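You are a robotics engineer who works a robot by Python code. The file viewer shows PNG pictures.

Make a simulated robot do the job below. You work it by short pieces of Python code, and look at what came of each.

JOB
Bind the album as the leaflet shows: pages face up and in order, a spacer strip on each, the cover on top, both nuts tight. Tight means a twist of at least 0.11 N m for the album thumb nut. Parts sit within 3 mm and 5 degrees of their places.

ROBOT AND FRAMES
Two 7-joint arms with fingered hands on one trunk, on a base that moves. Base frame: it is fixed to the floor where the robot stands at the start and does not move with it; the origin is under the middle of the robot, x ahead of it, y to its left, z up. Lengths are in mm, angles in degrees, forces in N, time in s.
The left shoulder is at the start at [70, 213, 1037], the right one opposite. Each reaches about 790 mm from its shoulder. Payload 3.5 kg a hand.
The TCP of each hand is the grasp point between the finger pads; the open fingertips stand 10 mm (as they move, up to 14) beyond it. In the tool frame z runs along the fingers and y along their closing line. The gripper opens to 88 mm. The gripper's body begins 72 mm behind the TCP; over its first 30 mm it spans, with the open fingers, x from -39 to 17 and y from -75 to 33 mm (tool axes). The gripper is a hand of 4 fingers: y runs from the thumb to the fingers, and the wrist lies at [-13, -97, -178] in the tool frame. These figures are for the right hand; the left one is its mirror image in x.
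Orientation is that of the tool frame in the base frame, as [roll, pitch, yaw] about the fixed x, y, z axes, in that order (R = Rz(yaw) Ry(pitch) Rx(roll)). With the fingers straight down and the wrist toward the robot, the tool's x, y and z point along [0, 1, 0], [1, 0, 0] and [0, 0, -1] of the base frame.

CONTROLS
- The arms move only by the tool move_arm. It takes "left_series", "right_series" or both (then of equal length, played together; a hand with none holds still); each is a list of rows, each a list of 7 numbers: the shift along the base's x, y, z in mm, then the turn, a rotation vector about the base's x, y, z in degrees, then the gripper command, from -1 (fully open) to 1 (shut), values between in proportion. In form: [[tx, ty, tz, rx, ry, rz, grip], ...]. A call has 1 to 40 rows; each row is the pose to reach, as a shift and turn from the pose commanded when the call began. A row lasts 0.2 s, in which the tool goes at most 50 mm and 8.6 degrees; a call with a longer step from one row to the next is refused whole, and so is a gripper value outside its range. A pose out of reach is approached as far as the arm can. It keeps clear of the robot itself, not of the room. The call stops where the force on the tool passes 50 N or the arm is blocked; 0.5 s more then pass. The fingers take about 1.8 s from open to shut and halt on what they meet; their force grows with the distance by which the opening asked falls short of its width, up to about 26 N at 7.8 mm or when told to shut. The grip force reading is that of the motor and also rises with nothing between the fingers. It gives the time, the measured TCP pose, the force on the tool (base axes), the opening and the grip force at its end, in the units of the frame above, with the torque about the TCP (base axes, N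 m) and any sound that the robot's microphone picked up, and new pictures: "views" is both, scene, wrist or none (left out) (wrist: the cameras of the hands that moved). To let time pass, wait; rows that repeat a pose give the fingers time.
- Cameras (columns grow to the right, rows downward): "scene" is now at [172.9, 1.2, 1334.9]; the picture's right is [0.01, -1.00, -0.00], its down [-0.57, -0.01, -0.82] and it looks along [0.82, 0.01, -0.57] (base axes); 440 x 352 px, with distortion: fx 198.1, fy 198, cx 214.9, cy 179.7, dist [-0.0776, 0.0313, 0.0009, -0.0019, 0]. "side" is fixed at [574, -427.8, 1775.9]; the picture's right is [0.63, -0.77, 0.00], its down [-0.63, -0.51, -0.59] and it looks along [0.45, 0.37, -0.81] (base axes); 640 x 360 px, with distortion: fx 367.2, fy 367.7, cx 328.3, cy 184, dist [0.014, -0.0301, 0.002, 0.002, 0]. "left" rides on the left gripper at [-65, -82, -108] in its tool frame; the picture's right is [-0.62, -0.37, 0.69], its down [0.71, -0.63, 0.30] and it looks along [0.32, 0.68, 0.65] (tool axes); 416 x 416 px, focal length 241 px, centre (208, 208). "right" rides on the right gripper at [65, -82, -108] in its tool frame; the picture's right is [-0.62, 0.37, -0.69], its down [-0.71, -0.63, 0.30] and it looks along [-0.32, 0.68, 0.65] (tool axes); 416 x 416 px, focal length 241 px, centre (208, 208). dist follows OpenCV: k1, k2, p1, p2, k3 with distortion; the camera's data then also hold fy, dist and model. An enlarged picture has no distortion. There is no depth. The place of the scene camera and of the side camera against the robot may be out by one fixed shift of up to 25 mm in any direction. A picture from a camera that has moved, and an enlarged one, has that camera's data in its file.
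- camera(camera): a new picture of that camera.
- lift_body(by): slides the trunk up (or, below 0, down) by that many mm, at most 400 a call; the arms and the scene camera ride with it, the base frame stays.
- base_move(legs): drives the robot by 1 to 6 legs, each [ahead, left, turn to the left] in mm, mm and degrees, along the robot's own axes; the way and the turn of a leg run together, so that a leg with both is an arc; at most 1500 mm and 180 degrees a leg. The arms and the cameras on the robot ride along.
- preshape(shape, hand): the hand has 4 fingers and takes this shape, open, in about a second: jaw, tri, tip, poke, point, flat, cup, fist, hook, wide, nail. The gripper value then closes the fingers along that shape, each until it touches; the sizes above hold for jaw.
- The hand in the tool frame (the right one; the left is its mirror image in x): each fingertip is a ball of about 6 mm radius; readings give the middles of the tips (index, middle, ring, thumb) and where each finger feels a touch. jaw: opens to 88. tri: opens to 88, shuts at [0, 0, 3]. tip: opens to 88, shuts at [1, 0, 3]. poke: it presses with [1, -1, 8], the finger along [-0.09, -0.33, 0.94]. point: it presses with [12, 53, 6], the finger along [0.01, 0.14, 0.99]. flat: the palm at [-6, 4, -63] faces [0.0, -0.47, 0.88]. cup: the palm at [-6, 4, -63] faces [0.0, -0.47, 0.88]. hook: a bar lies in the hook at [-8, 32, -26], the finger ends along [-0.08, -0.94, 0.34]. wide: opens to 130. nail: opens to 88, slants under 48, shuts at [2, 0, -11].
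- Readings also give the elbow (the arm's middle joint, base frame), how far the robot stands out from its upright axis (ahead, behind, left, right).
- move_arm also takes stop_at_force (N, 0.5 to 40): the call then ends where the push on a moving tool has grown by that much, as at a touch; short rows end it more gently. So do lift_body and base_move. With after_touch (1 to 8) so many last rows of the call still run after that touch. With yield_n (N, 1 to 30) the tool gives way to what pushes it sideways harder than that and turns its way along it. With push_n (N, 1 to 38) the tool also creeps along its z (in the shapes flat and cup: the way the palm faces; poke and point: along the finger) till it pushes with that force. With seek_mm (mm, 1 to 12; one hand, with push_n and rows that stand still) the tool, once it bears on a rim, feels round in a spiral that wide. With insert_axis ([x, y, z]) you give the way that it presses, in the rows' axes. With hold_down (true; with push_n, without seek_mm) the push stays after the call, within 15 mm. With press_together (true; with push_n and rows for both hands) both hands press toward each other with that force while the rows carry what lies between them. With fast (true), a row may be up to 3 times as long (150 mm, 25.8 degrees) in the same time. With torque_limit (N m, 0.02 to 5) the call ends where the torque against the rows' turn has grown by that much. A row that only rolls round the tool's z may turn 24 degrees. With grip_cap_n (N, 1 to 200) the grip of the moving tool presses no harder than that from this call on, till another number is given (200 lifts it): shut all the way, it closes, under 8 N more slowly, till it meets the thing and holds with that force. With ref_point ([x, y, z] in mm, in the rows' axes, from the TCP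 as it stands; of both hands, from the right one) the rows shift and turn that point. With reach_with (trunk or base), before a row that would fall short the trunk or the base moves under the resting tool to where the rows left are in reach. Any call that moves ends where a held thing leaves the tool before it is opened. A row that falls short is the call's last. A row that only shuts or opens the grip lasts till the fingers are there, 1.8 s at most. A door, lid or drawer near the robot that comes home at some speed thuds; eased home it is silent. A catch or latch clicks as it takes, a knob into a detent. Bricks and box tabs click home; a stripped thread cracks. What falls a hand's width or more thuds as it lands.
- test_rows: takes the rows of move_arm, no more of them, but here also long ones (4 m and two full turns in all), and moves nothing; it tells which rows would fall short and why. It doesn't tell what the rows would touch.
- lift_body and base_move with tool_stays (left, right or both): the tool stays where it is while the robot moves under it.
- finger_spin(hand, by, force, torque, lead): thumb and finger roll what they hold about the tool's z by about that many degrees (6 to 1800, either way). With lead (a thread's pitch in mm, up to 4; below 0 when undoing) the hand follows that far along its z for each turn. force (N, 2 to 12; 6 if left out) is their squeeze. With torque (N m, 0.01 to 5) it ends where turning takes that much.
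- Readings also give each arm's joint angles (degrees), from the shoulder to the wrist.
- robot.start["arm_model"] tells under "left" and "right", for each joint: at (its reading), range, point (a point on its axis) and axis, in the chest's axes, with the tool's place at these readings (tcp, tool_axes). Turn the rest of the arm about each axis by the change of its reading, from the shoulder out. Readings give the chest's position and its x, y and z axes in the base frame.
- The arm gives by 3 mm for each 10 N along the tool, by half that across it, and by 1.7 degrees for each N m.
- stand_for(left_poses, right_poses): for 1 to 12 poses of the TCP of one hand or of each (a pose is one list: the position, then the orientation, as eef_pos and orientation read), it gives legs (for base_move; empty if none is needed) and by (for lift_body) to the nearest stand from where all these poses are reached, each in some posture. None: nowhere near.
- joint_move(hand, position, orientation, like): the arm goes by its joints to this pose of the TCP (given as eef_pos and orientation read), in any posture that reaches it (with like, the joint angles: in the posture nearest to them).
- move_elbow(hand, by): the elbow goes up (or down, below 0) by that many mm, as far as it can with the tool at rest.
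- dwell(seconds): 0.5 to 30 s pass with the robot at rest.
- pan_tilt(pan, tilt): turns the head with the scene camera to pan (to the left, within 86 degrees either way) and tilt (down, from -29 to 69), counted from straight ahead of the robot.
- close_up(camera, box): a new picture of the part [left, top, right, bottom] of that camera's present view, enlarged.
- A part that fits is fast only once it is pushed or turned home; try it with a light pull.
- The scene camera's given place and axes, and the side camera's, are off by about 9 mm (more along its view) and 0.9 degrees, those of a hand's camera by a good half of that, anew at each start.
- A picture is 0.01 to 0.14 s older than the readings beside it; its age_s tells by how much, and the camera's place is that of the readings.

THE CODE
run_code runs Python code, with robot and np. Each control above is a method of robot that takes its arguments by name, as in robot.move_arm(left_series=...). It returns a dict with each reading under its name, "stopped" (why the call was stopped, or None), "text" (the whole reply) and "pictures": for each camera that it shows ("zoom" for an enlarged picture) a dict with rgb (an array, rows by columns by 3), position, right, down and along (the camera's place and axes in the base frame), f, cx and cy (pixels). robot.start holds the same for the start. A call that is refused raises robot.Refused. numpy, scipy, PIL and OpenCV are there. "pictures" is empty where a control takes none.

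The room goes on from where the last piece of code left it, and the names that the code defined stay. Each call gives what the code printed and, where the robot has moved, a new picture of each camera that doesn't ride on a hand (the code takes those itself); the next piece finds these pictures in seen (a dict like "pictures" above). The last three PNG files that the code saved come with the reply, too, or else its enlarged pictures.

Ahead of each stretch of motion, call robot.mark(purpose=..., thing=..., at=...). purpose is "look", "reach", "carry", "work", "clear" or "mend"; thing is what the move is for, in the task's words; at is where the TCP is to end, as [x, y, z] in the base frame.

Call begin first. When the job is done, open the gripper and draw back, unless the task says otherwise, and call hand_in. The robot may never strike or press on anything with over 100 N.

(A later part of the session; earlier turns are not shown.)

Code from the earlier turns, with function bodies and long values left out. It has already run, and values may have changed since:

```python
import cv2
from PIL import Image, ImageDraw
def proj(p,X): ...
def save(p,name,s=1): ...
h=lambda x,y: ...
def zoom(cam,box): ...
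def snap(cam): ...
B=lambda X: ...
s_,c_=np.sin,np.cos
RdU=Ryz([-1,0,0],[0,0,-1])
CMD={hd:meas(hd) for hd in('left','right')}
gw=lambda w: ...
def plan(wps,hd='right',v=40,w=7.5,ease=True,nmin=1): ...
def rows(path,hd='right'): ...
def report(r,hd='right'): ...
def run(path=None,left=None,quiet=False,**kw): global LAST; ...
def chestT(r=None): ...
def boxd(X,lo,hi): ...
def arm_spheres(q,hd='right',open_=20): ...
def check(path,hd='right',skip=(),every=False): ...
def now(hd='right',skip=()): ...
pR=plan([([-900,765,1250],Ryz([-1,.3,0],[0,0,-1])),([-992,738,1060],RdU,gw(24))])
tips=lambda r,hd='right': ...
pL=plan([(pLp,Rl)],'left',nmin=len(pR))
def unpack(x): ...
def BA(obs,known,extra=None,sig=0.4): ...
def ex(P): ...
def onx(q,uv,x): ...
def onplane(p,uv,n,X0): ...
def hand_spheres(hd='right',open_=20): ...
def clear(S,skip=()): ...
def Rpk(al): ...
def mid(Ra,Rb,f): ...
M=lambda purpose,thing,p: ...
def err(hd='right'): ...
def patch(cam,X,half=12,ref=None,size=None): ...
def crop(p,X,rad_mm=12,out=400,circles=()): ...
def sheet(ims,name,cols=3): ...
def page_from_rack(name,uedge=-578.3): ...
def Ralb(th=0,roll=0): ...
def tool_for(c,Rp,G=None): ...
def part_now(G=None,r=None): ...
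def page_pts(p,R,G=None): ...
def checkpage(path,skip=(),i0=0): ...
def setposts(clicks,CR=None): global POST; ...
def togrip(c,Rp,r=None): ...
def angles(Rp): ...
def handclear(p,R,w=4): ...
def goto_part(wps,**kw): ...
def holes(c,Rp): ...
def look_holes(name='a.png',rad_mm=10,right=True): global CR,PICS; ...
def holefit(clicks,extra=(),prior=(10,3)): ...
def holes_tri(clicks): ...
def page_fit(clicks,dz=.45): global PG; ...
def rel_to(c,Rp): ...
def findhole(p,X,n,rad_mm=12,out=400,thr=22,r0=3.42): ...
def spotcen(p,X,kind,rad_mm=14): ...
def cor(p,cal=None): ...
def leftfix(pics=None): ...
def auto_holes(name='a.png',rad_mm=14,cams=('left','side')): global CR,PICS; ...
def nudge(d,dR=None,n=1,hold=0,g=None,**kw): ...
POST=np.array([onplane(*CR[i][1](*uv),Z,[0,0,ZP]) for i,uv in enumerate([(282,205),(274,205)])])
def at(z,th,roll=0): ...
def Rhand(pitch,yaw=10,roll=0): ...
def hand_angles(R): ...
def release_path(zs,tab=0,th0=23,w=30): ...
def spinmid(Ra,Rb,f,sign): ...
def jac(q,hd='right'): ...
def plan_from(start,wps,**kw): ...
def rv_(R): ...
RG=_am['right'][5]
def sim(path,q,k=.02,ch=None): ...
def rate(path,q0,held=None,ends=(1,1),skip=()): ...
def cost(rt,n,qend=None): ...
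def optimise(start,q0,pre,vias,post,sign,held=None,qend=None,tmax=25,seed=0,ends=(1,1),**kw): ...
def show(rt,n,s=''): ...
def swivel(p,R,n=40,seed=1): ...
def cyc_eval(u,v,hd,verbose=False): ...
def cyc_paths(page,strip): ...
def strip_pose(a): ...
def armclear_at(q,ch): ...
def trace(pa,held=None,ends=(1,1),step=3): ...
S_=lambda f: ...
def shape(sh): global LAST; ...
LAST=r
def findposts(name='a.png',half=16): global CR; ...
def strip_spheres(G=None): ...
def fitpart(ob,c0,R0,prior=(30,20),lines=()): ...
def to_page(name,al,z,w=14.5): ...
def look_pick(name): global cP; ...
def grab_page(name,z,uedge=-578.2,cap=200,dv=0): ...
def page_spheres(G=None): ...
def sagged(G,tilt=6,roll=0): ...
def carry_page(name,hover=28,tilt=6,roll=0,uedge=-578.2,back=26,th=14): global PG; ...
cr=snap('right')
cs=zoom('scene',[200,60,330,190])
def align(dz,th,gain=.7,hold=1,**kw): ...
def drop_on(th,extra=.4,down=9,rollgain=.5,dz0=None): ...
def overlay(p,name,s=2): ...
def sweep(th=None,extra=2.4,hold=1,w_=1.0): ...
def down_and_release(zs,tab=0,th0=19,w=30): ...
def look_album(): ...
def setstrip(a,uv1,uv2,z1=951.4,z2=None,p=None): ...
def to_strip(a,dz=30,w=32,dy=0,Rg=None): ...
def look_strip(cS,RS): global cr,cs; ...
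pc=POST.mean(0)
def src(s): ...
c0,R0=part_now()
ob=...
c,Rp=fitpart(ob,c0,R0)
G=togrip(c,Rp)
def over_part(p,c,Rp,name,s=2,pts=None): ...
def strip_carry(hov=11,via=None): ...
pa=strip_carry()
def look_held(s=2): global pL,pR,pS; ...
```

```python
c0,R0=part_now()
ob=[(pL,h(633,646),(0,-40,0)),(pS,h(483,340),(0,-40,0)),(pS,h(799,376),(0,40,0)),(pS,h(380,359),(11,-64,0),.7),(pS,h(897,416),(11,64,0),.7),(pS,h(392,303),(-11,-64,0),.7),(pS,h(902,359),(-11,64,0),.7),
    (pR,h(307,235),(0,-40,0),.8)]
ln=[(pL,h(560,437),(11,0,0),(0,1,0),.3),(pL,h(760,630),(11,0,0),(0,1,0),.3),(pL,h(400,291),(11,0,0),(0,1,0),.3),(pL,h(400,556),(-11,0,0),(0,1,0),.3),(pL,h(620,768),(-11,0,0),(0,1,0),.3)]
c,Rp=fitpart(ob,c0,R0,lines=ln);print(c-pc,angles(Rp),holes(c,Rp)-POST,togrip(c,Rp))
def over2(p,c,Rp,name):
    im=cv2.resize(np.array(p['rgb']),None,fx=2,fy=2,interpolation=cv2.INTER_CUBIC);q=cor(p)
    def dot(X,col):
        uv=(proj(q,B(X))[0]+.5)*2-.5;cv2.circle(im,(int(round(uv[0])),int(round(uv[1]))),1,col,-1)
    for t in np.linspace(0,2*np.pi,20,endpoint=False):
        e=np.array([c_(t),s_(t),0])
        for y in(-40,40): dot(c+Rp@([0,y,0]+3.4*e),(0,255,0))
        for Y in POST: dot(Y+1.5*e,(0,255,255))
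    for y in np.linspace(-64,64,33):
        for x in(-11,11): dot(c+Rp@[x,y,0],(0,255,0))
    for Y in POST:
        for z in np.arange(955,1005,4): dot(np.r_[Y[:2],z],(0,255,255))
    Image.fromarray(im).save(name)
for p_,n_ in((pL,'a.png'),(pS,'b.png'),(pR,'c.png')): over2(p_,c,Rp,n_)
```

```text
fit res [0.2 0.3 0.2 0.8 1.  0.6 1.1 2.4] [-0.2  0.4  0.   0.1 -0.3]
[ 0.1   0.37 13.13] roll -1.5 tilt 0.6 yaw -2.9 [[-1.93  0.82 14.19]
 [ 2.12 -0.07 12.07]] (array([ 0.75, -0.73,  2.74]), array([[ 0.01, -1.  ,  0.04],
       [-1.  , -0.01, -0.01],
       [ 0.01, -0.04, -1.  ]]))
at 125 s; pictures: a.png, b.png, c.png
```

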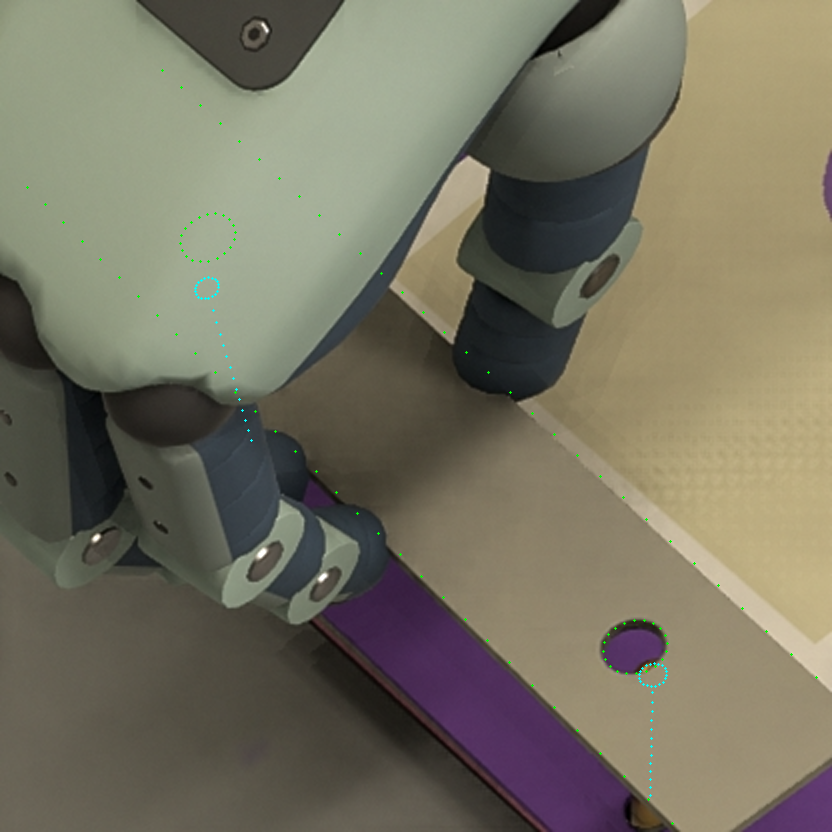

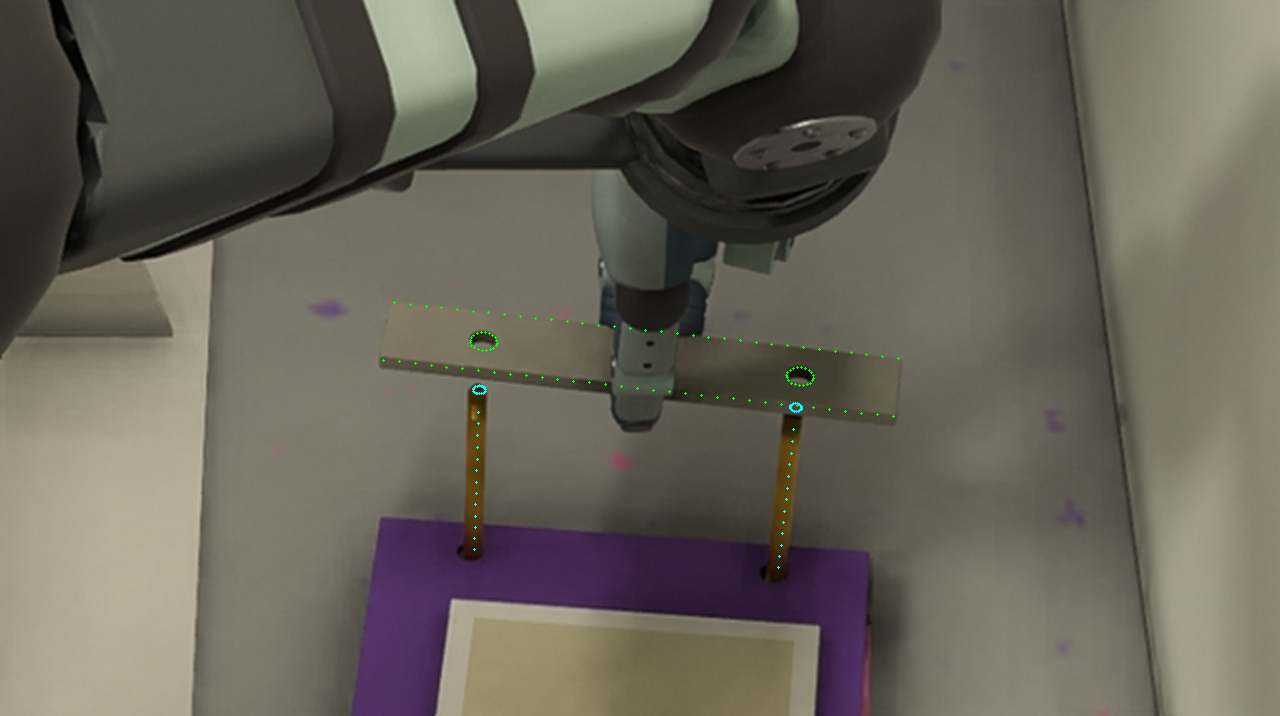

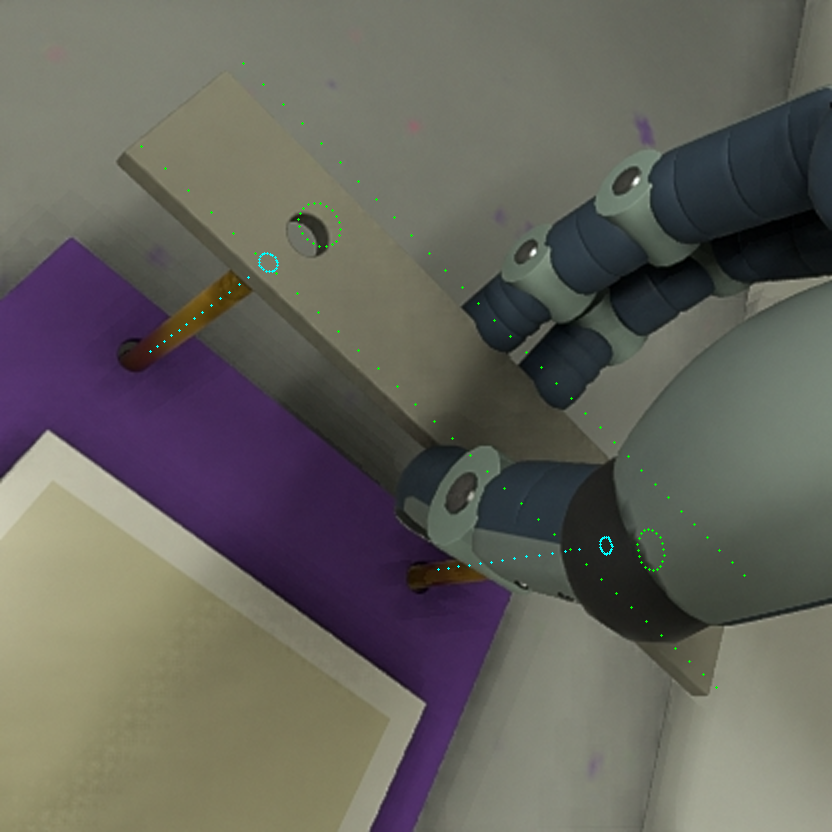

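```python
PG=togrip(c,Rp);POST=POST+[-.1,-.4,0];pc=POST.mean(0)
pa=plan([rel_to(pc+[0,0,6],Ralb()),rel_to(pc+[0,0,-8],Ralb())],v=4.5,w=1.8,ease=False)
print(len(pa));r=run(pa)
look_held()
```

```text
5
t=126.9 stop=None p=[-1028.99   776.59  1003.8 ] dp=[-1.05 -0.05  1.47] dR=[ 0.14  0.05 -0.2 ] F=[ 0.35 -1.6   2.6 ] w=15.5 gf=8.1 q=[103. -10.  48.  59.  12. -33. -74.] elb=[-734.  609. 1312.] chestz=1267.8
   right_touch [[8.2, 10.6, 3.8], [-7.1, 10.0, 1.6], None, [0.6, -11.5, 2.7]]
[-2.23 -0.31 -9.31] roll 0.1 tilt -0.1 yaw -0.1
at 127 s; pictures: scene, side, a.png, b.png, c.png
```

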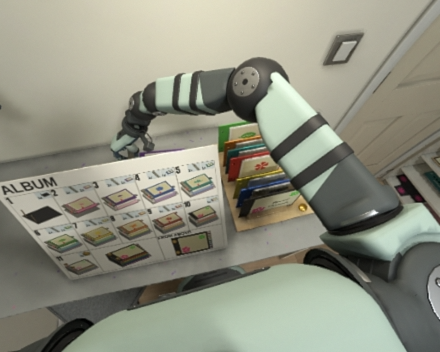

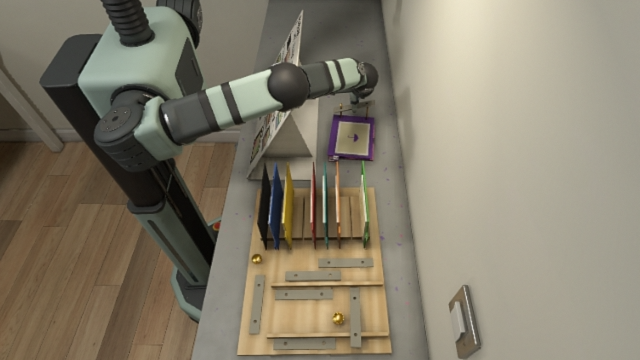

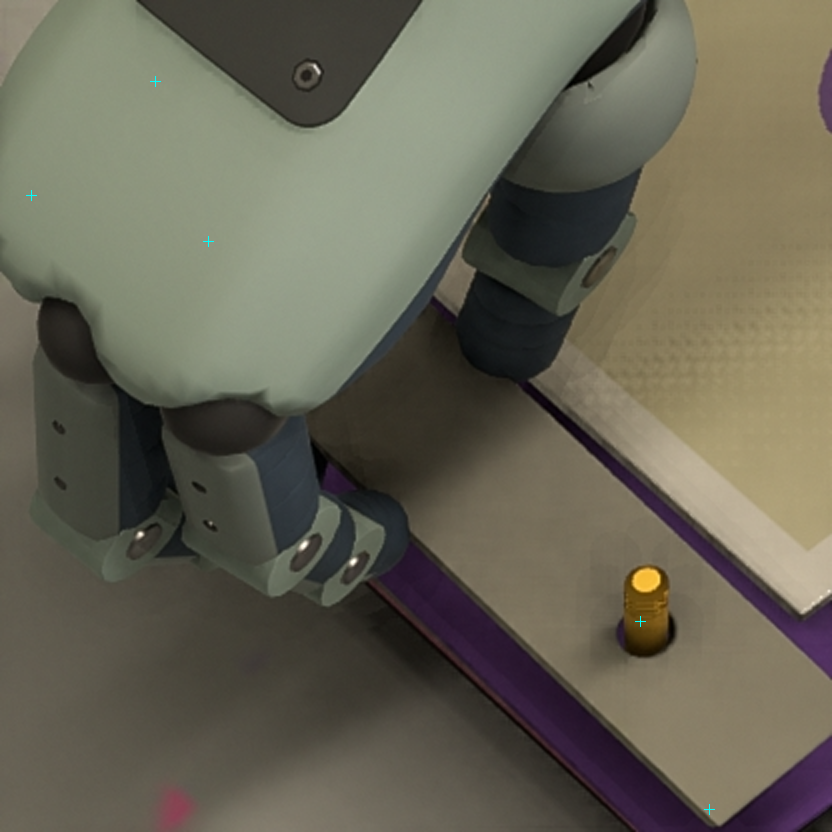

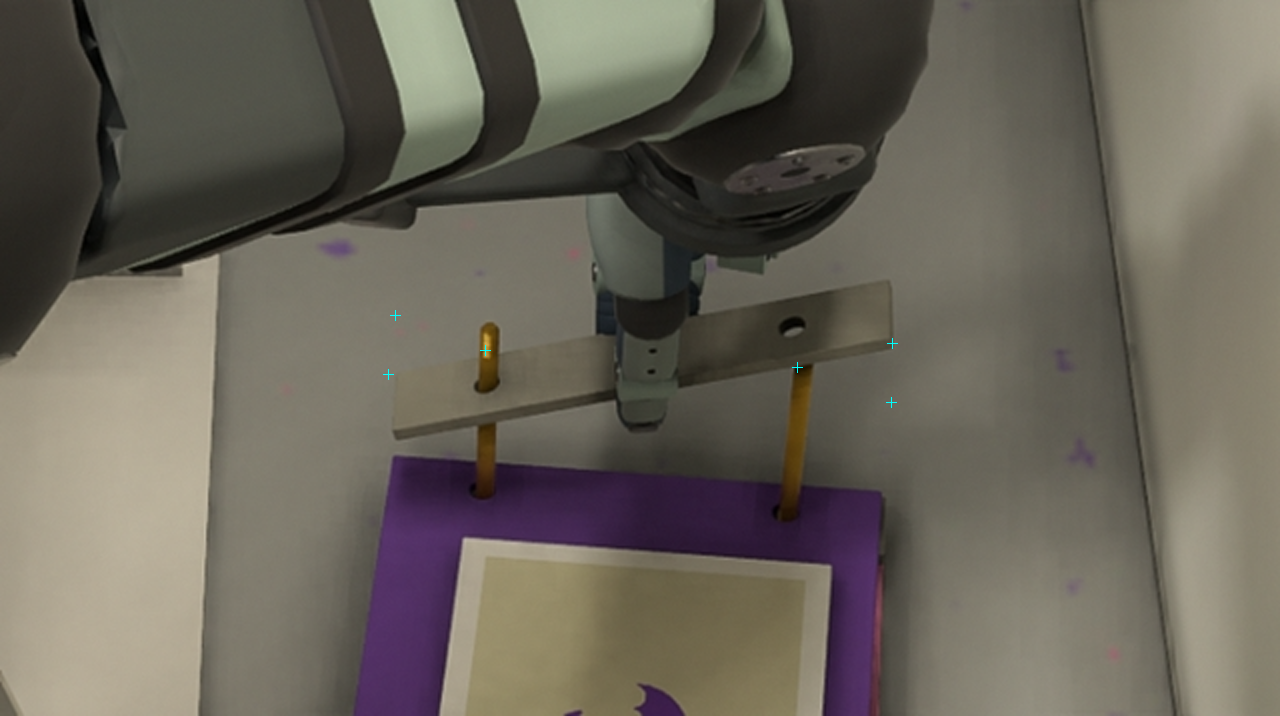

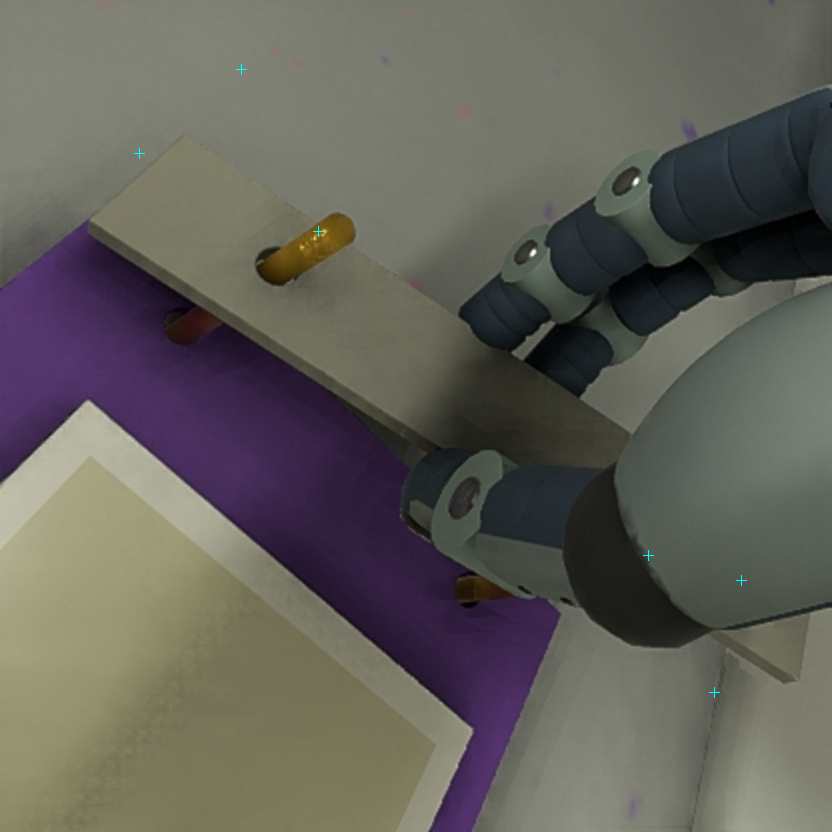

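```python
c0,R0=part_now()
ob=[(pL,h(646,631),(0,-40,0)),(pL,h(718,825),(-11,-64,0),.6),(pS,h(486,384),(0,-40,0),.5),(pS,h(792,327),(0,40,0)),(pS,h(394,429),(11,-64,0),.7),(pS,h(891,339),(11,64,0),.7),(pS,h(393,372),(-11,-64,0),.7),(pS,h(888,281),(-11,64,0),.7),
    (pR,h(274,265),(0,-40,0),1.)]
ln=[(pL,h(600,463),(11,0,0),(0,1,0),.3),(pL,h(800,657),(11,0,0),(0,1,0),.3),(pL,h(440,310),(11,0,0),(0,1,0),.3),(pL,h(420,543),(-11,0,0),(0,1,0),.3),(pL,h(620,732),(-11,0,0),(0,1,0),.3),(pL,h(320,448),(-11,0,0),(0,1,0),.3)]
c,Rp=fitpart(ob,c0,R0,lines=ln);print(c-pc,angles(Rp),holes(c,Rp)-POST,togrip(c,Rp))
print('under',holes(c,Rp)-3*Rp[:,2]-POST)
for p_,n_ in((pL,'a.png'),(pS,'b.png'),(pR,'c.png')): over2(p_,c,Rp,n_)
```

```text
fit res [0.2 0.7 0.2 0.1 0.4 1.3 1.8 0.8 1.5] [-0.   0.5 -0.3  0.1 -0.2  0.1]
[-1.86 -1.33 -7.96] roll 16.6 tilt -1.0 yaw 1.7 [[ -0.77   0.42 -19.38]
 [ -2.95  -3.08   3.46]] (array([ 1.78, -1.21,  1.44]), array([[-0.02, -0.95,  0.32],
       [-1.  ,  0.01, -0.03],
       [ 0.03, -0.32, -0.95]]))
under [[ -0.76   1.28 -22.25]
 [ -2.94  -2.23   0.58]]
at 127 s; pictures: a.png, b.png, c.png
```

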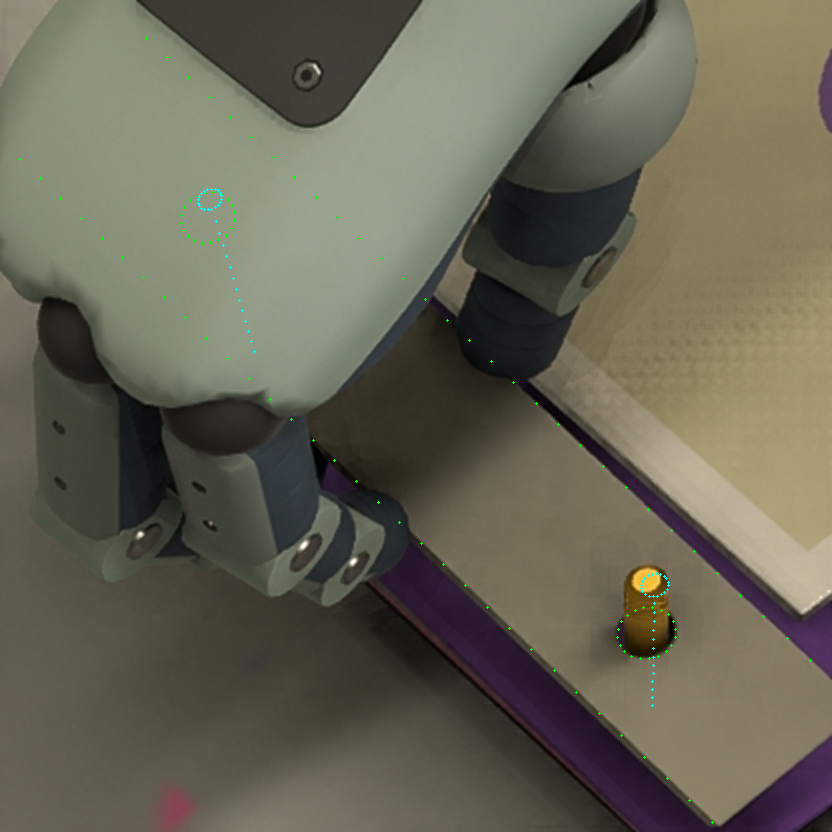

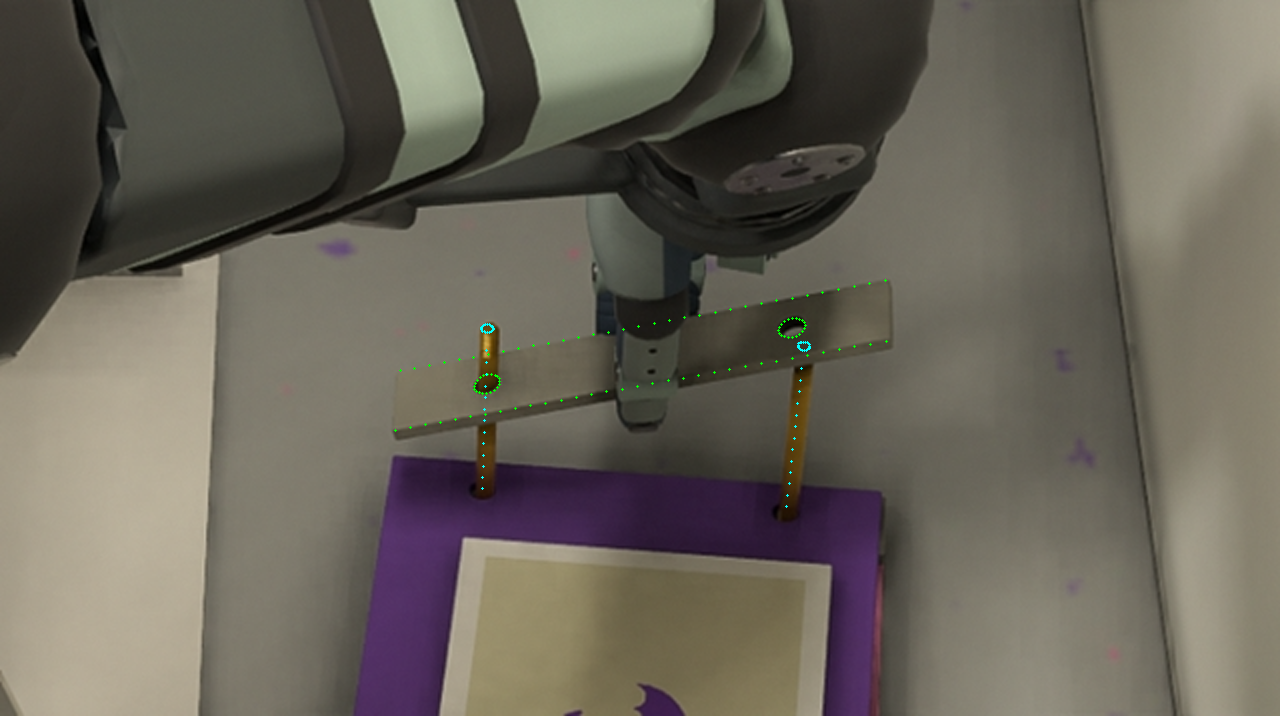

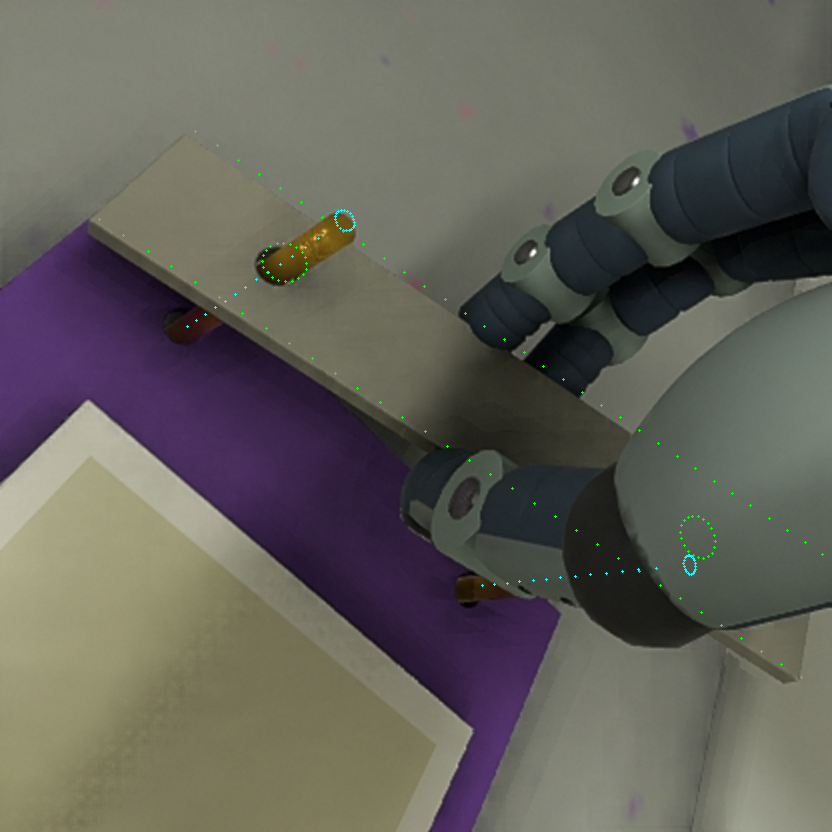

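```python
PG=togrip(c,Rp);POST=POST+[-.3,.3,0];pc=POST.mean(0)
w1=rel_to(pc+[-.6,-.3,-3.5],Ralb(-.5,11));w2=rel_to(pc+[0,0,0.3],Ralb(0,5.5))
pa=plan([w1,w2],v=5,w=3,ease=False);trace(pa,strip_spheres(),ends=(0,0))
pa2=plan_from(w2,[rel_to(np.r_[pc[:2],968],Ralb(0,3))],v=10);rt=rate(pa+pa2,LAST['right_joint angles'],None,(0,0));show(rt,len(pa2))
```

```text
4 rows; margin 9.0 err 0 step 5 {'wall': 51, 'leaf': 11, 'rib': 62, 'rack': 130, 'board': 227, 'table': 45, 'switch': 391} end q [ 98. -14.  47.  41.  12. -51. -69.]
    [-1027.   778.  1004.] [102. -11.  48.  54.  12. -37. -72.]
    [-1026.   779.  1010.] [ 98. -14.  47.  41.  12. -51. -69.]
  test: every row is in reach
 6 rows; margin 5.0 err 0 step 5 {'wall': 43, 'leaf': -34, 'rib': 36, 'rack': 93, 'board': 188, 'table': 13, 'switch': 391} end q [ 88. -18.  42.  28.   7. -56. -67.]
at 127 s; pictures: scene, side
```

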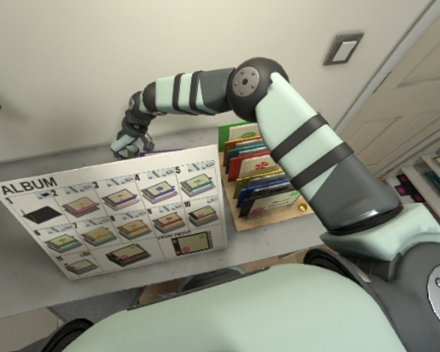

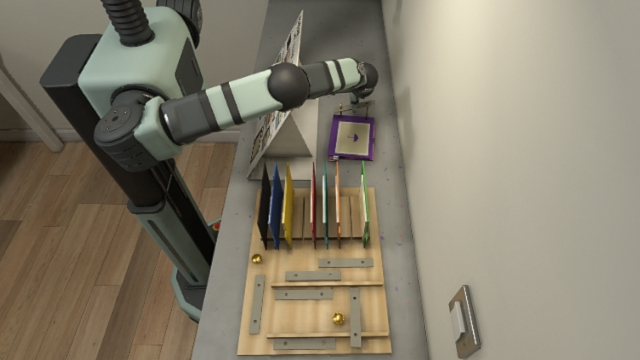

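```python
w1=rel_to(pc+[-.8,-.5,-4.2],Ralb(-.5,11.5));w2=rel_to(pc+[0,0,-1.2],Ralb(0,7))
pa=plan([w1,w2],v=5,w=3.3,ease=False);trace(pa,strip_spheres(),ends=(0,0),step=0)
M('mend','spacer strip',w2[0]);r=run(pa);now();look_held()
```

```text
3 rows; margin 10.0 err 0 step 6 {'wall': 55, 'leaf': 15, 'rib': 62, 'rack': 132, 'board': 227, 'table': 46, 'switch': 391} end q [ 98. -13.  47.  44.  13. -48. -70.]
  test: every row is in reach
t=127.9 stop=None p=[-1027.44   780.13  1008.8 ] dp=[-1.12  1.62  0.06] dR=[0.13 0.24 0.08] F=[-0.55 -0.19  0.1 ] w=15.0 gf=8.0 q=[ 99. -13.  48.  46.  13. -47. -70.] elb=[-747.  611. 1293.] chestz=1267.7
   right_touch [[8.0, 9.5, 3.9], [-7.5, 10.9, 1.8], None, [1.0, -11.9, 1.8]]
  clear hand {'wall': 58, 'leaf': 100, 'rib': 93, 'rack': 175, 'board': 229, 'table': 58, 'switch': 513} arm {'wall': 57, 'leaf': 19, 'rib': 85, 'rack': 134, 'board': 230, 'table': 204, 'switch': 398}
[-0.06  1.68 -2.62] roll 7.0 tilt -0.2 yaw 0.3
at 128 s; pictures: scene, side, a.png, b.png, c.png
```

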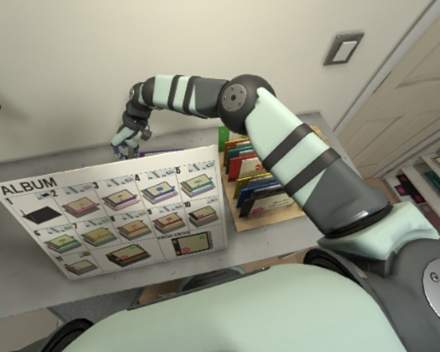

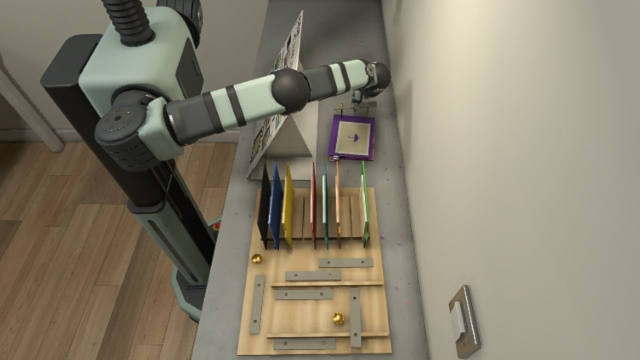

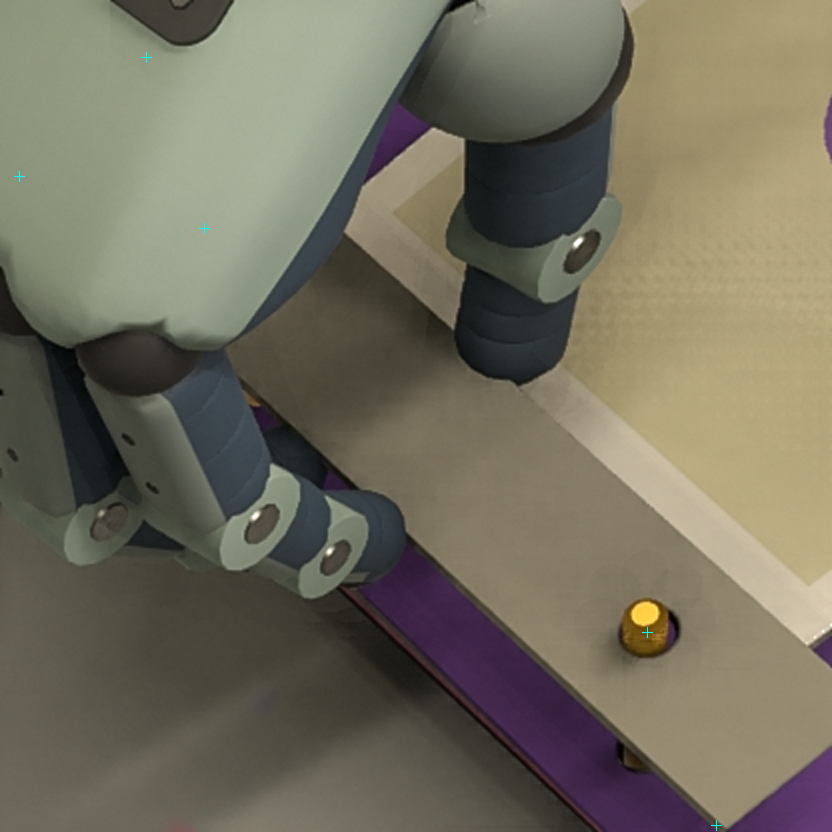

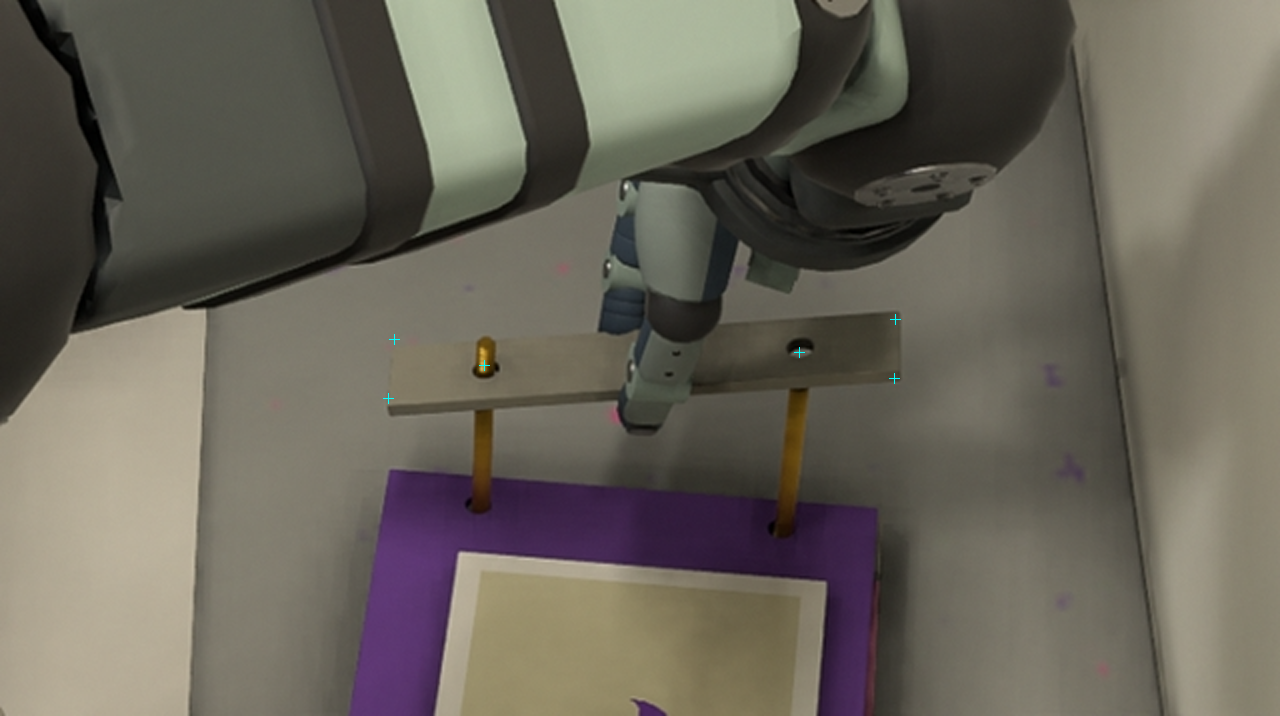

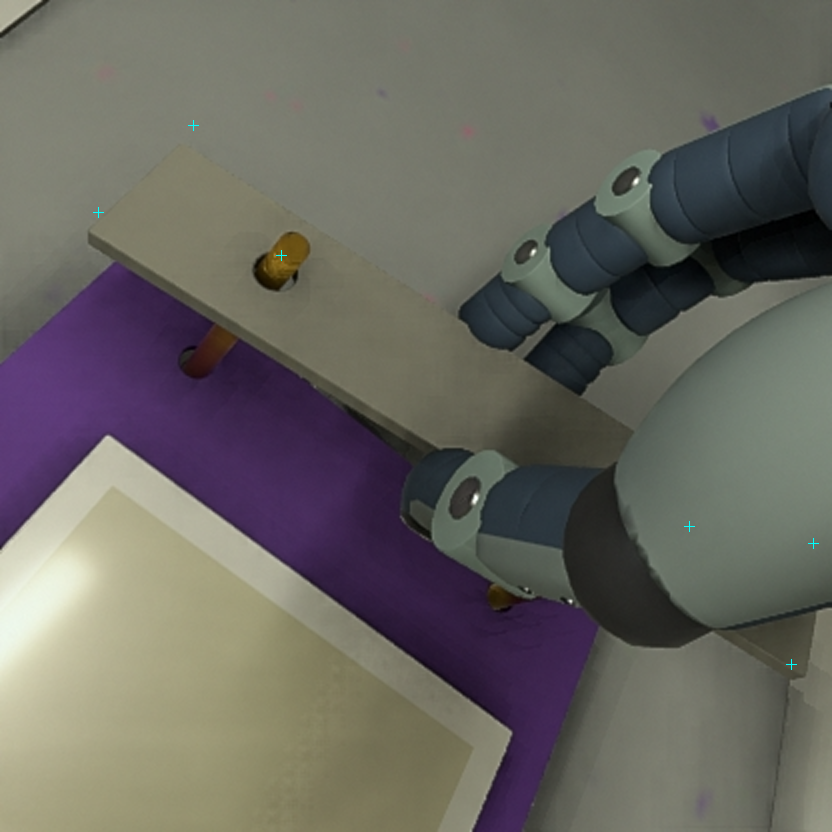

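```python
c0,R0=part_now()
ob=[(pL,h(649,630),(0,-40,0)),(pL,h(724,827),(-11,-64,0),.6),(pS,h(486,368),(0,-40,0),.5),(pS,h(800,347),(0,40,0)),(pS,h(388,406),(11,-64,0),.7),(pS,h(901,372),(11,64,0),.7),(pS,h(392,347),(-11,-64,0),.7),(pS,h(901,312),(-11,64,0),.7)]
ln=[(pL,h(600,453),(11,0,0),(0,1,0),.3),(pL,h(800,635),(11,0,0),(0,1,0),.3),(pL,h(350,237),(11,0,0),(0,1,0),.3),(pL,h(420,546),(-11,0,0),(0,1,0),.3),(pL,h(620,731),(-11,0,0),(0,1,0),.3),(pL,h(250,387),(-11,0,0),(0,1,0),.3)]
c,Rp=fitpart(ob,c0,R0,lines=ln);print(c-pc,angles(Rp),holes(c,Rp)-POST,togrip(c,Rp))
print('under',holes(c,Rp)-3*Rp[:,2]-POST)
for p_,n_ in((pL,'a.png'),(pS,'b.png')): over2(p_,c,Rp,n_)
```

```text
fit res [0.1 0.8 0.2 0.1 0.8 1.4 1.  1.4] [-0.4  0.   0.1  0.1  0.1 -0.1]
[ 0.23  1.82 -2.12] roll 8.6 tilt 0.6 yaw 0.7 [[ 0.82  2.38 -8.07]
 [-0.36  1.25  3.83]] (array([ 1.71, -1.49,  0.93]), array([[-0.03, -0.94,  0.34],
       [-1.  ,  0.02, -0.02],
       [ 0.01, -0.35, -0.94]]))
under [[  0.89   2.83 -11.04]
 [ -0.29   1.69   0.86]]
at 128 s; pictures: a.png, b.png
```

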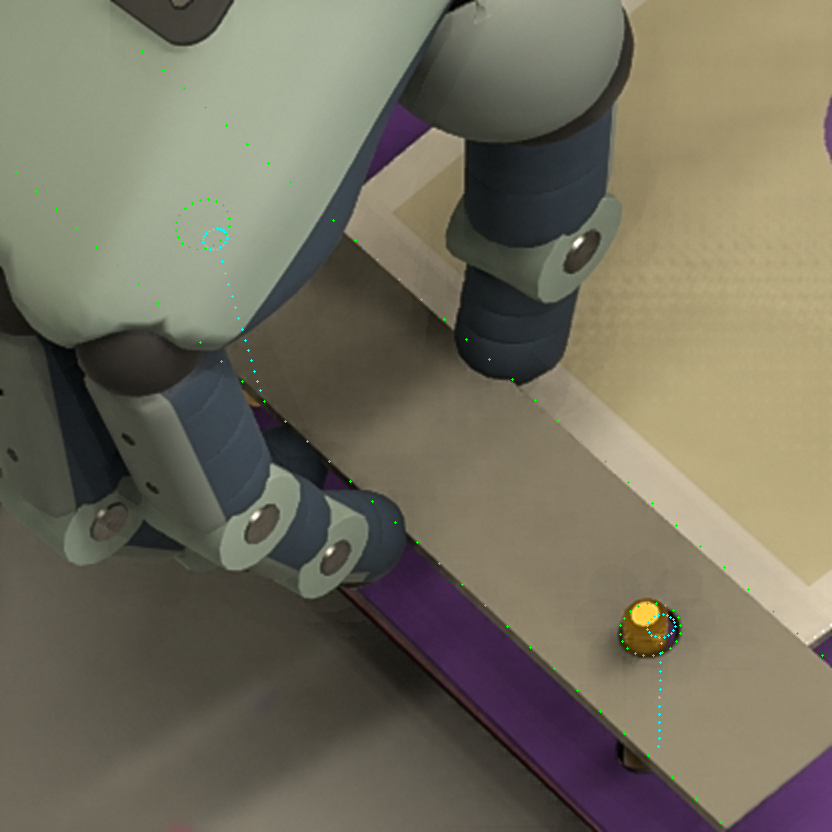

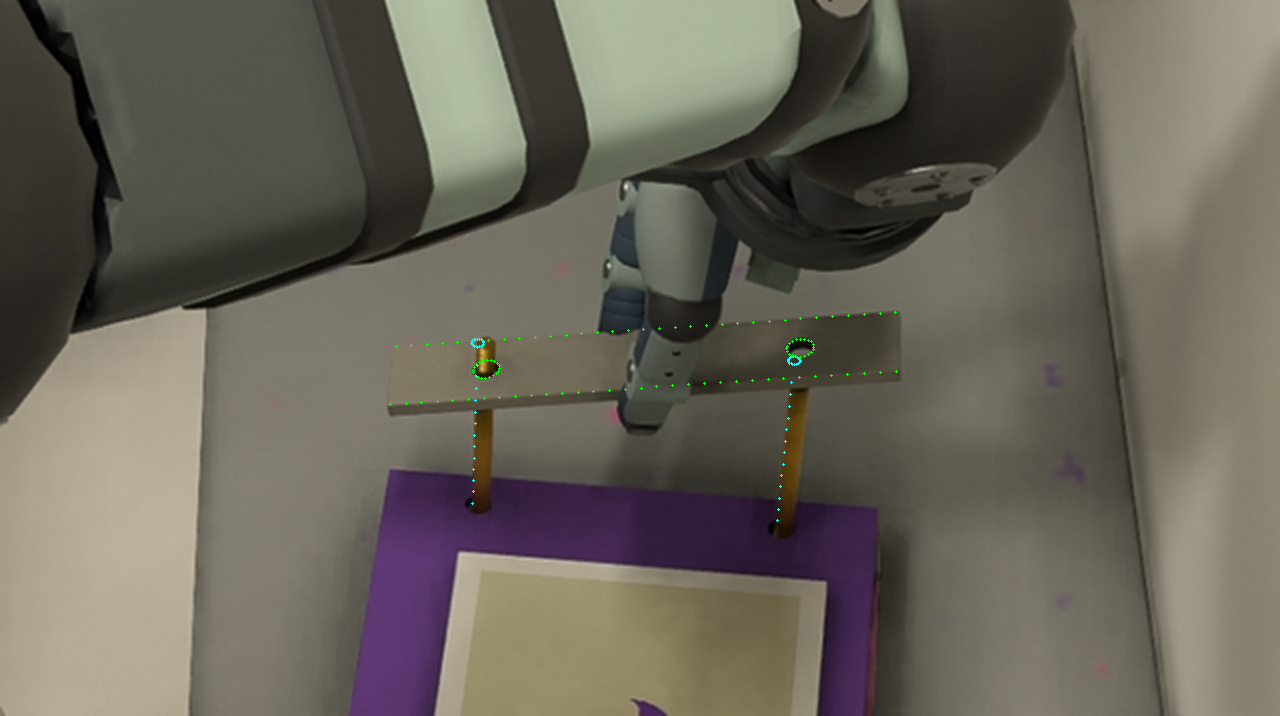

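```python
PG=togrip(c,Rp);POST=POST+[0,2,0];pc=POST.mean(0)
M('carry','spacer strip',np.r_[pc[:2],985])
r=nudge([.2,0,-10],n=3);now();look_held()
print(RG)
```

```text
t=128.8 stop=None p=[-1025.7    779.71   999.2 ] dp=[0.42 1.2  0.46] dR=[0.02 0.15 0.2 ] F=[-0.69 -1.12 -0.5 ] w=15.0 gf=8.0 q=[ 98. -13.  47.  45.  13. -47. -70.] elb=[-747.  610. 1286.] chestz=1267.7
   right_touch [[8.2, 10.2, 3.4], [-7.1, 11.5, 2.5], None, [0.9, -11.6, 1.7]]
  clear hand {'wall': 58, 'leaf': 105, 'rib': 92, 'rack': 169, 'board': 222, 'table': 48, 'switch': 512} arm {'wall': 57, 'leaf': 12, 'rib': 78, 'rack': 127, 'board': 222, 'table': 194, 'switch': 398}
[  1.97  -0.6  -11.72] roll 8.5 tilt 0.7 yaw 0.8
[[ -66.  170.]
 [ -23.  147.]
 [-147.  147.]
 [   2.  144.]
 [ -84.   84.]
 [-115.  115.]
 [-172.  172.]]
at 129 s; pictures: scene, side, a.png, b.png, c.png
```

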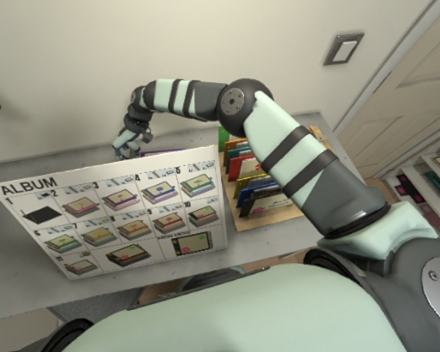

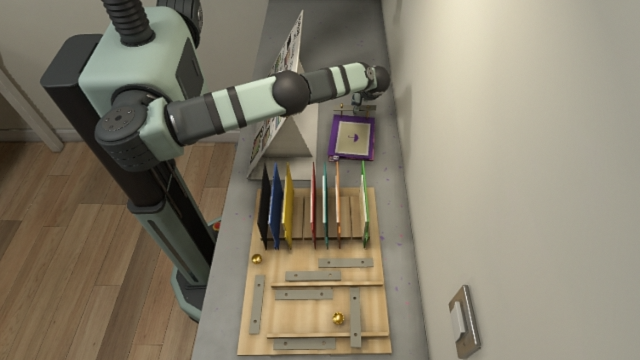

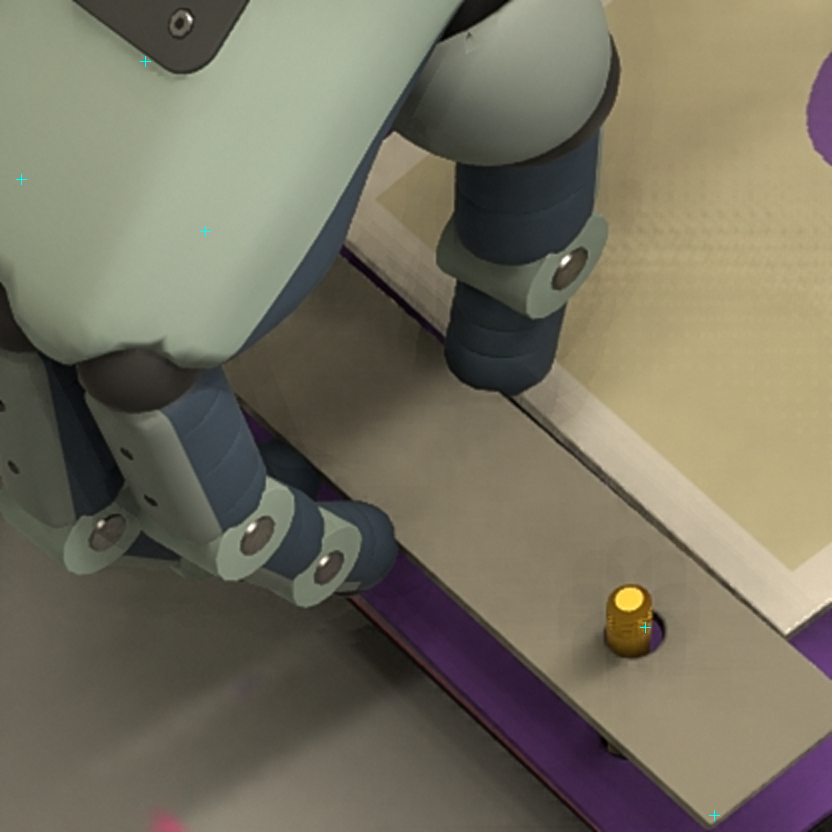

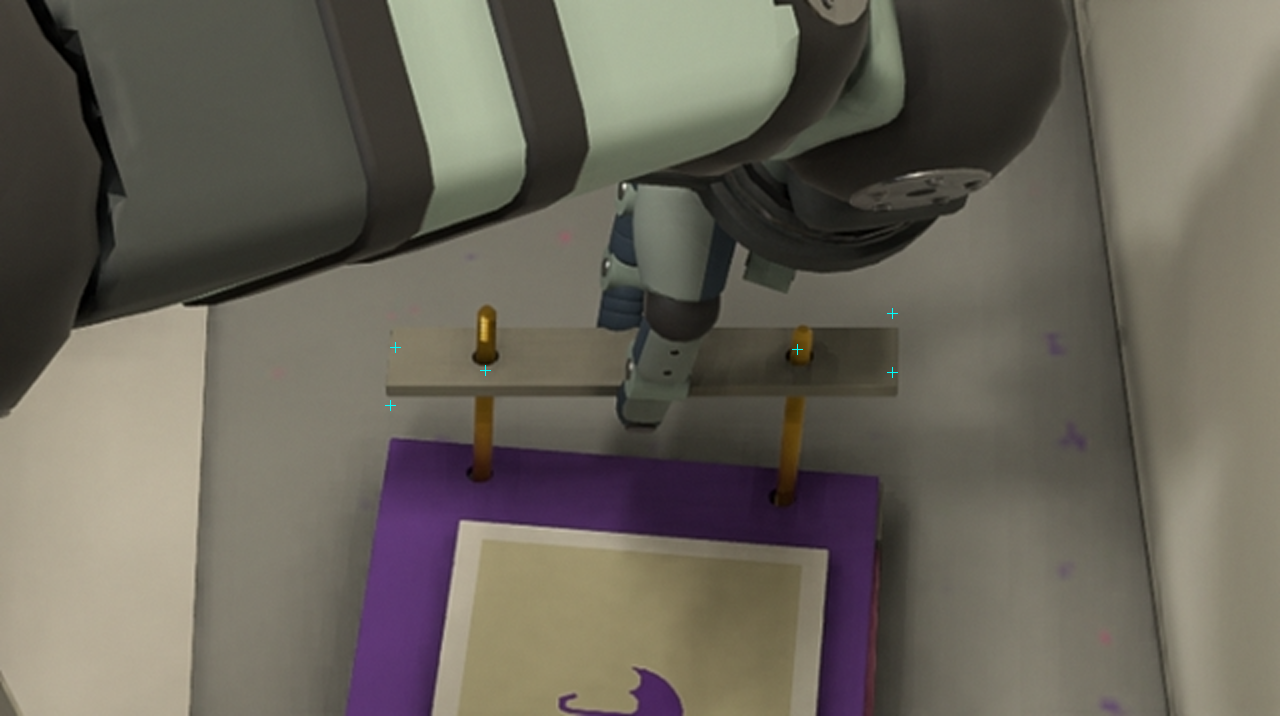

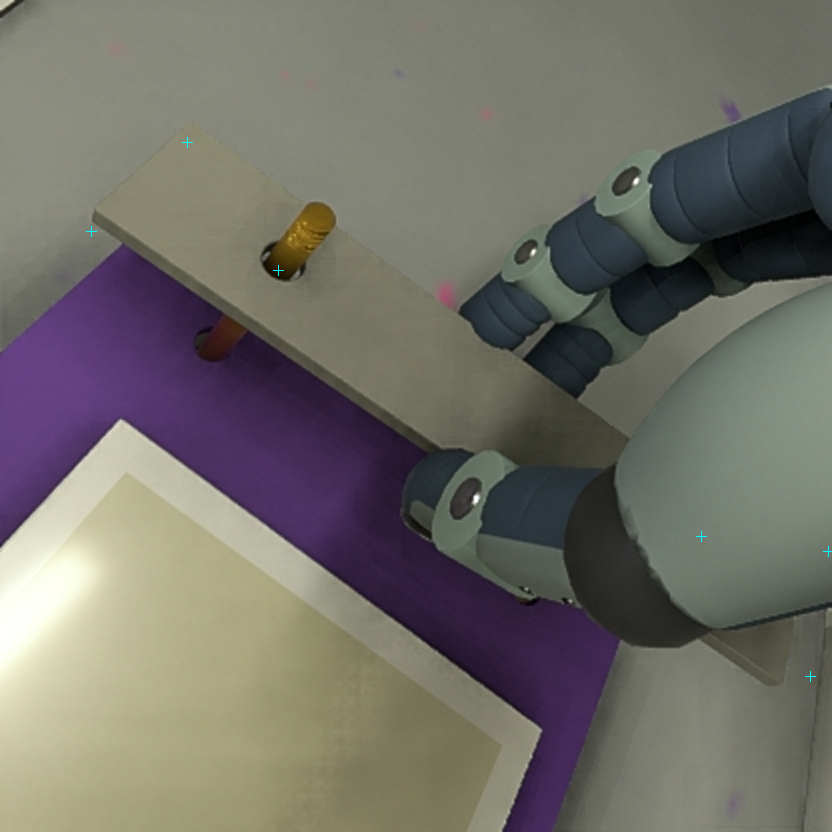

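```python
p0,R0=CMD['right'];Rr=Ralb()@RdU
print(np.degrees(rv_(Rr@R0.T)))
for f,dz in((.5,-15),(.7,-24),(.9,-26)):
    Rn=mid(R0,Rr,f);pa=plan([(p0+[-.5,0,dz],Rn)],v=9,w=3.5,ease=False);trace(pa,ends=(0,0),step=0)
```

```text
[11.85  0.68  0.94]
 2 rows; margin 11.0 err 0 step 5 {'wall': 64, 'leaf': 13, 'rib': 76, 'rack': 121, 'board': 213, 'table': 33, 'switch': 391} end q [ 99. -12.  46.  52.  11. -38. -72.]
  test: every row is in reach
 3 rows; margin 11.0 err 0 step 5 {'wall': 63, 'leaf': 10, 'rib': 70, 'rack': 117, 'board': 206, 'table': 25, 'switch': 389} end q [ 99. -11.  45.  54.  10. -34. -73.]
  test: every row is in reach
 4 rows; margin 11.0 err 0 step 4 {'wall': 63, 'leaf': 11, 'rib': 64, 'rack': 117, 'board': 205, 'table': 24, 'switch': 387} end q [100. -11.  45.  57.   9. -30. -74.]
  test: every row is in reach
at 129 s; pictures: scene, side
```

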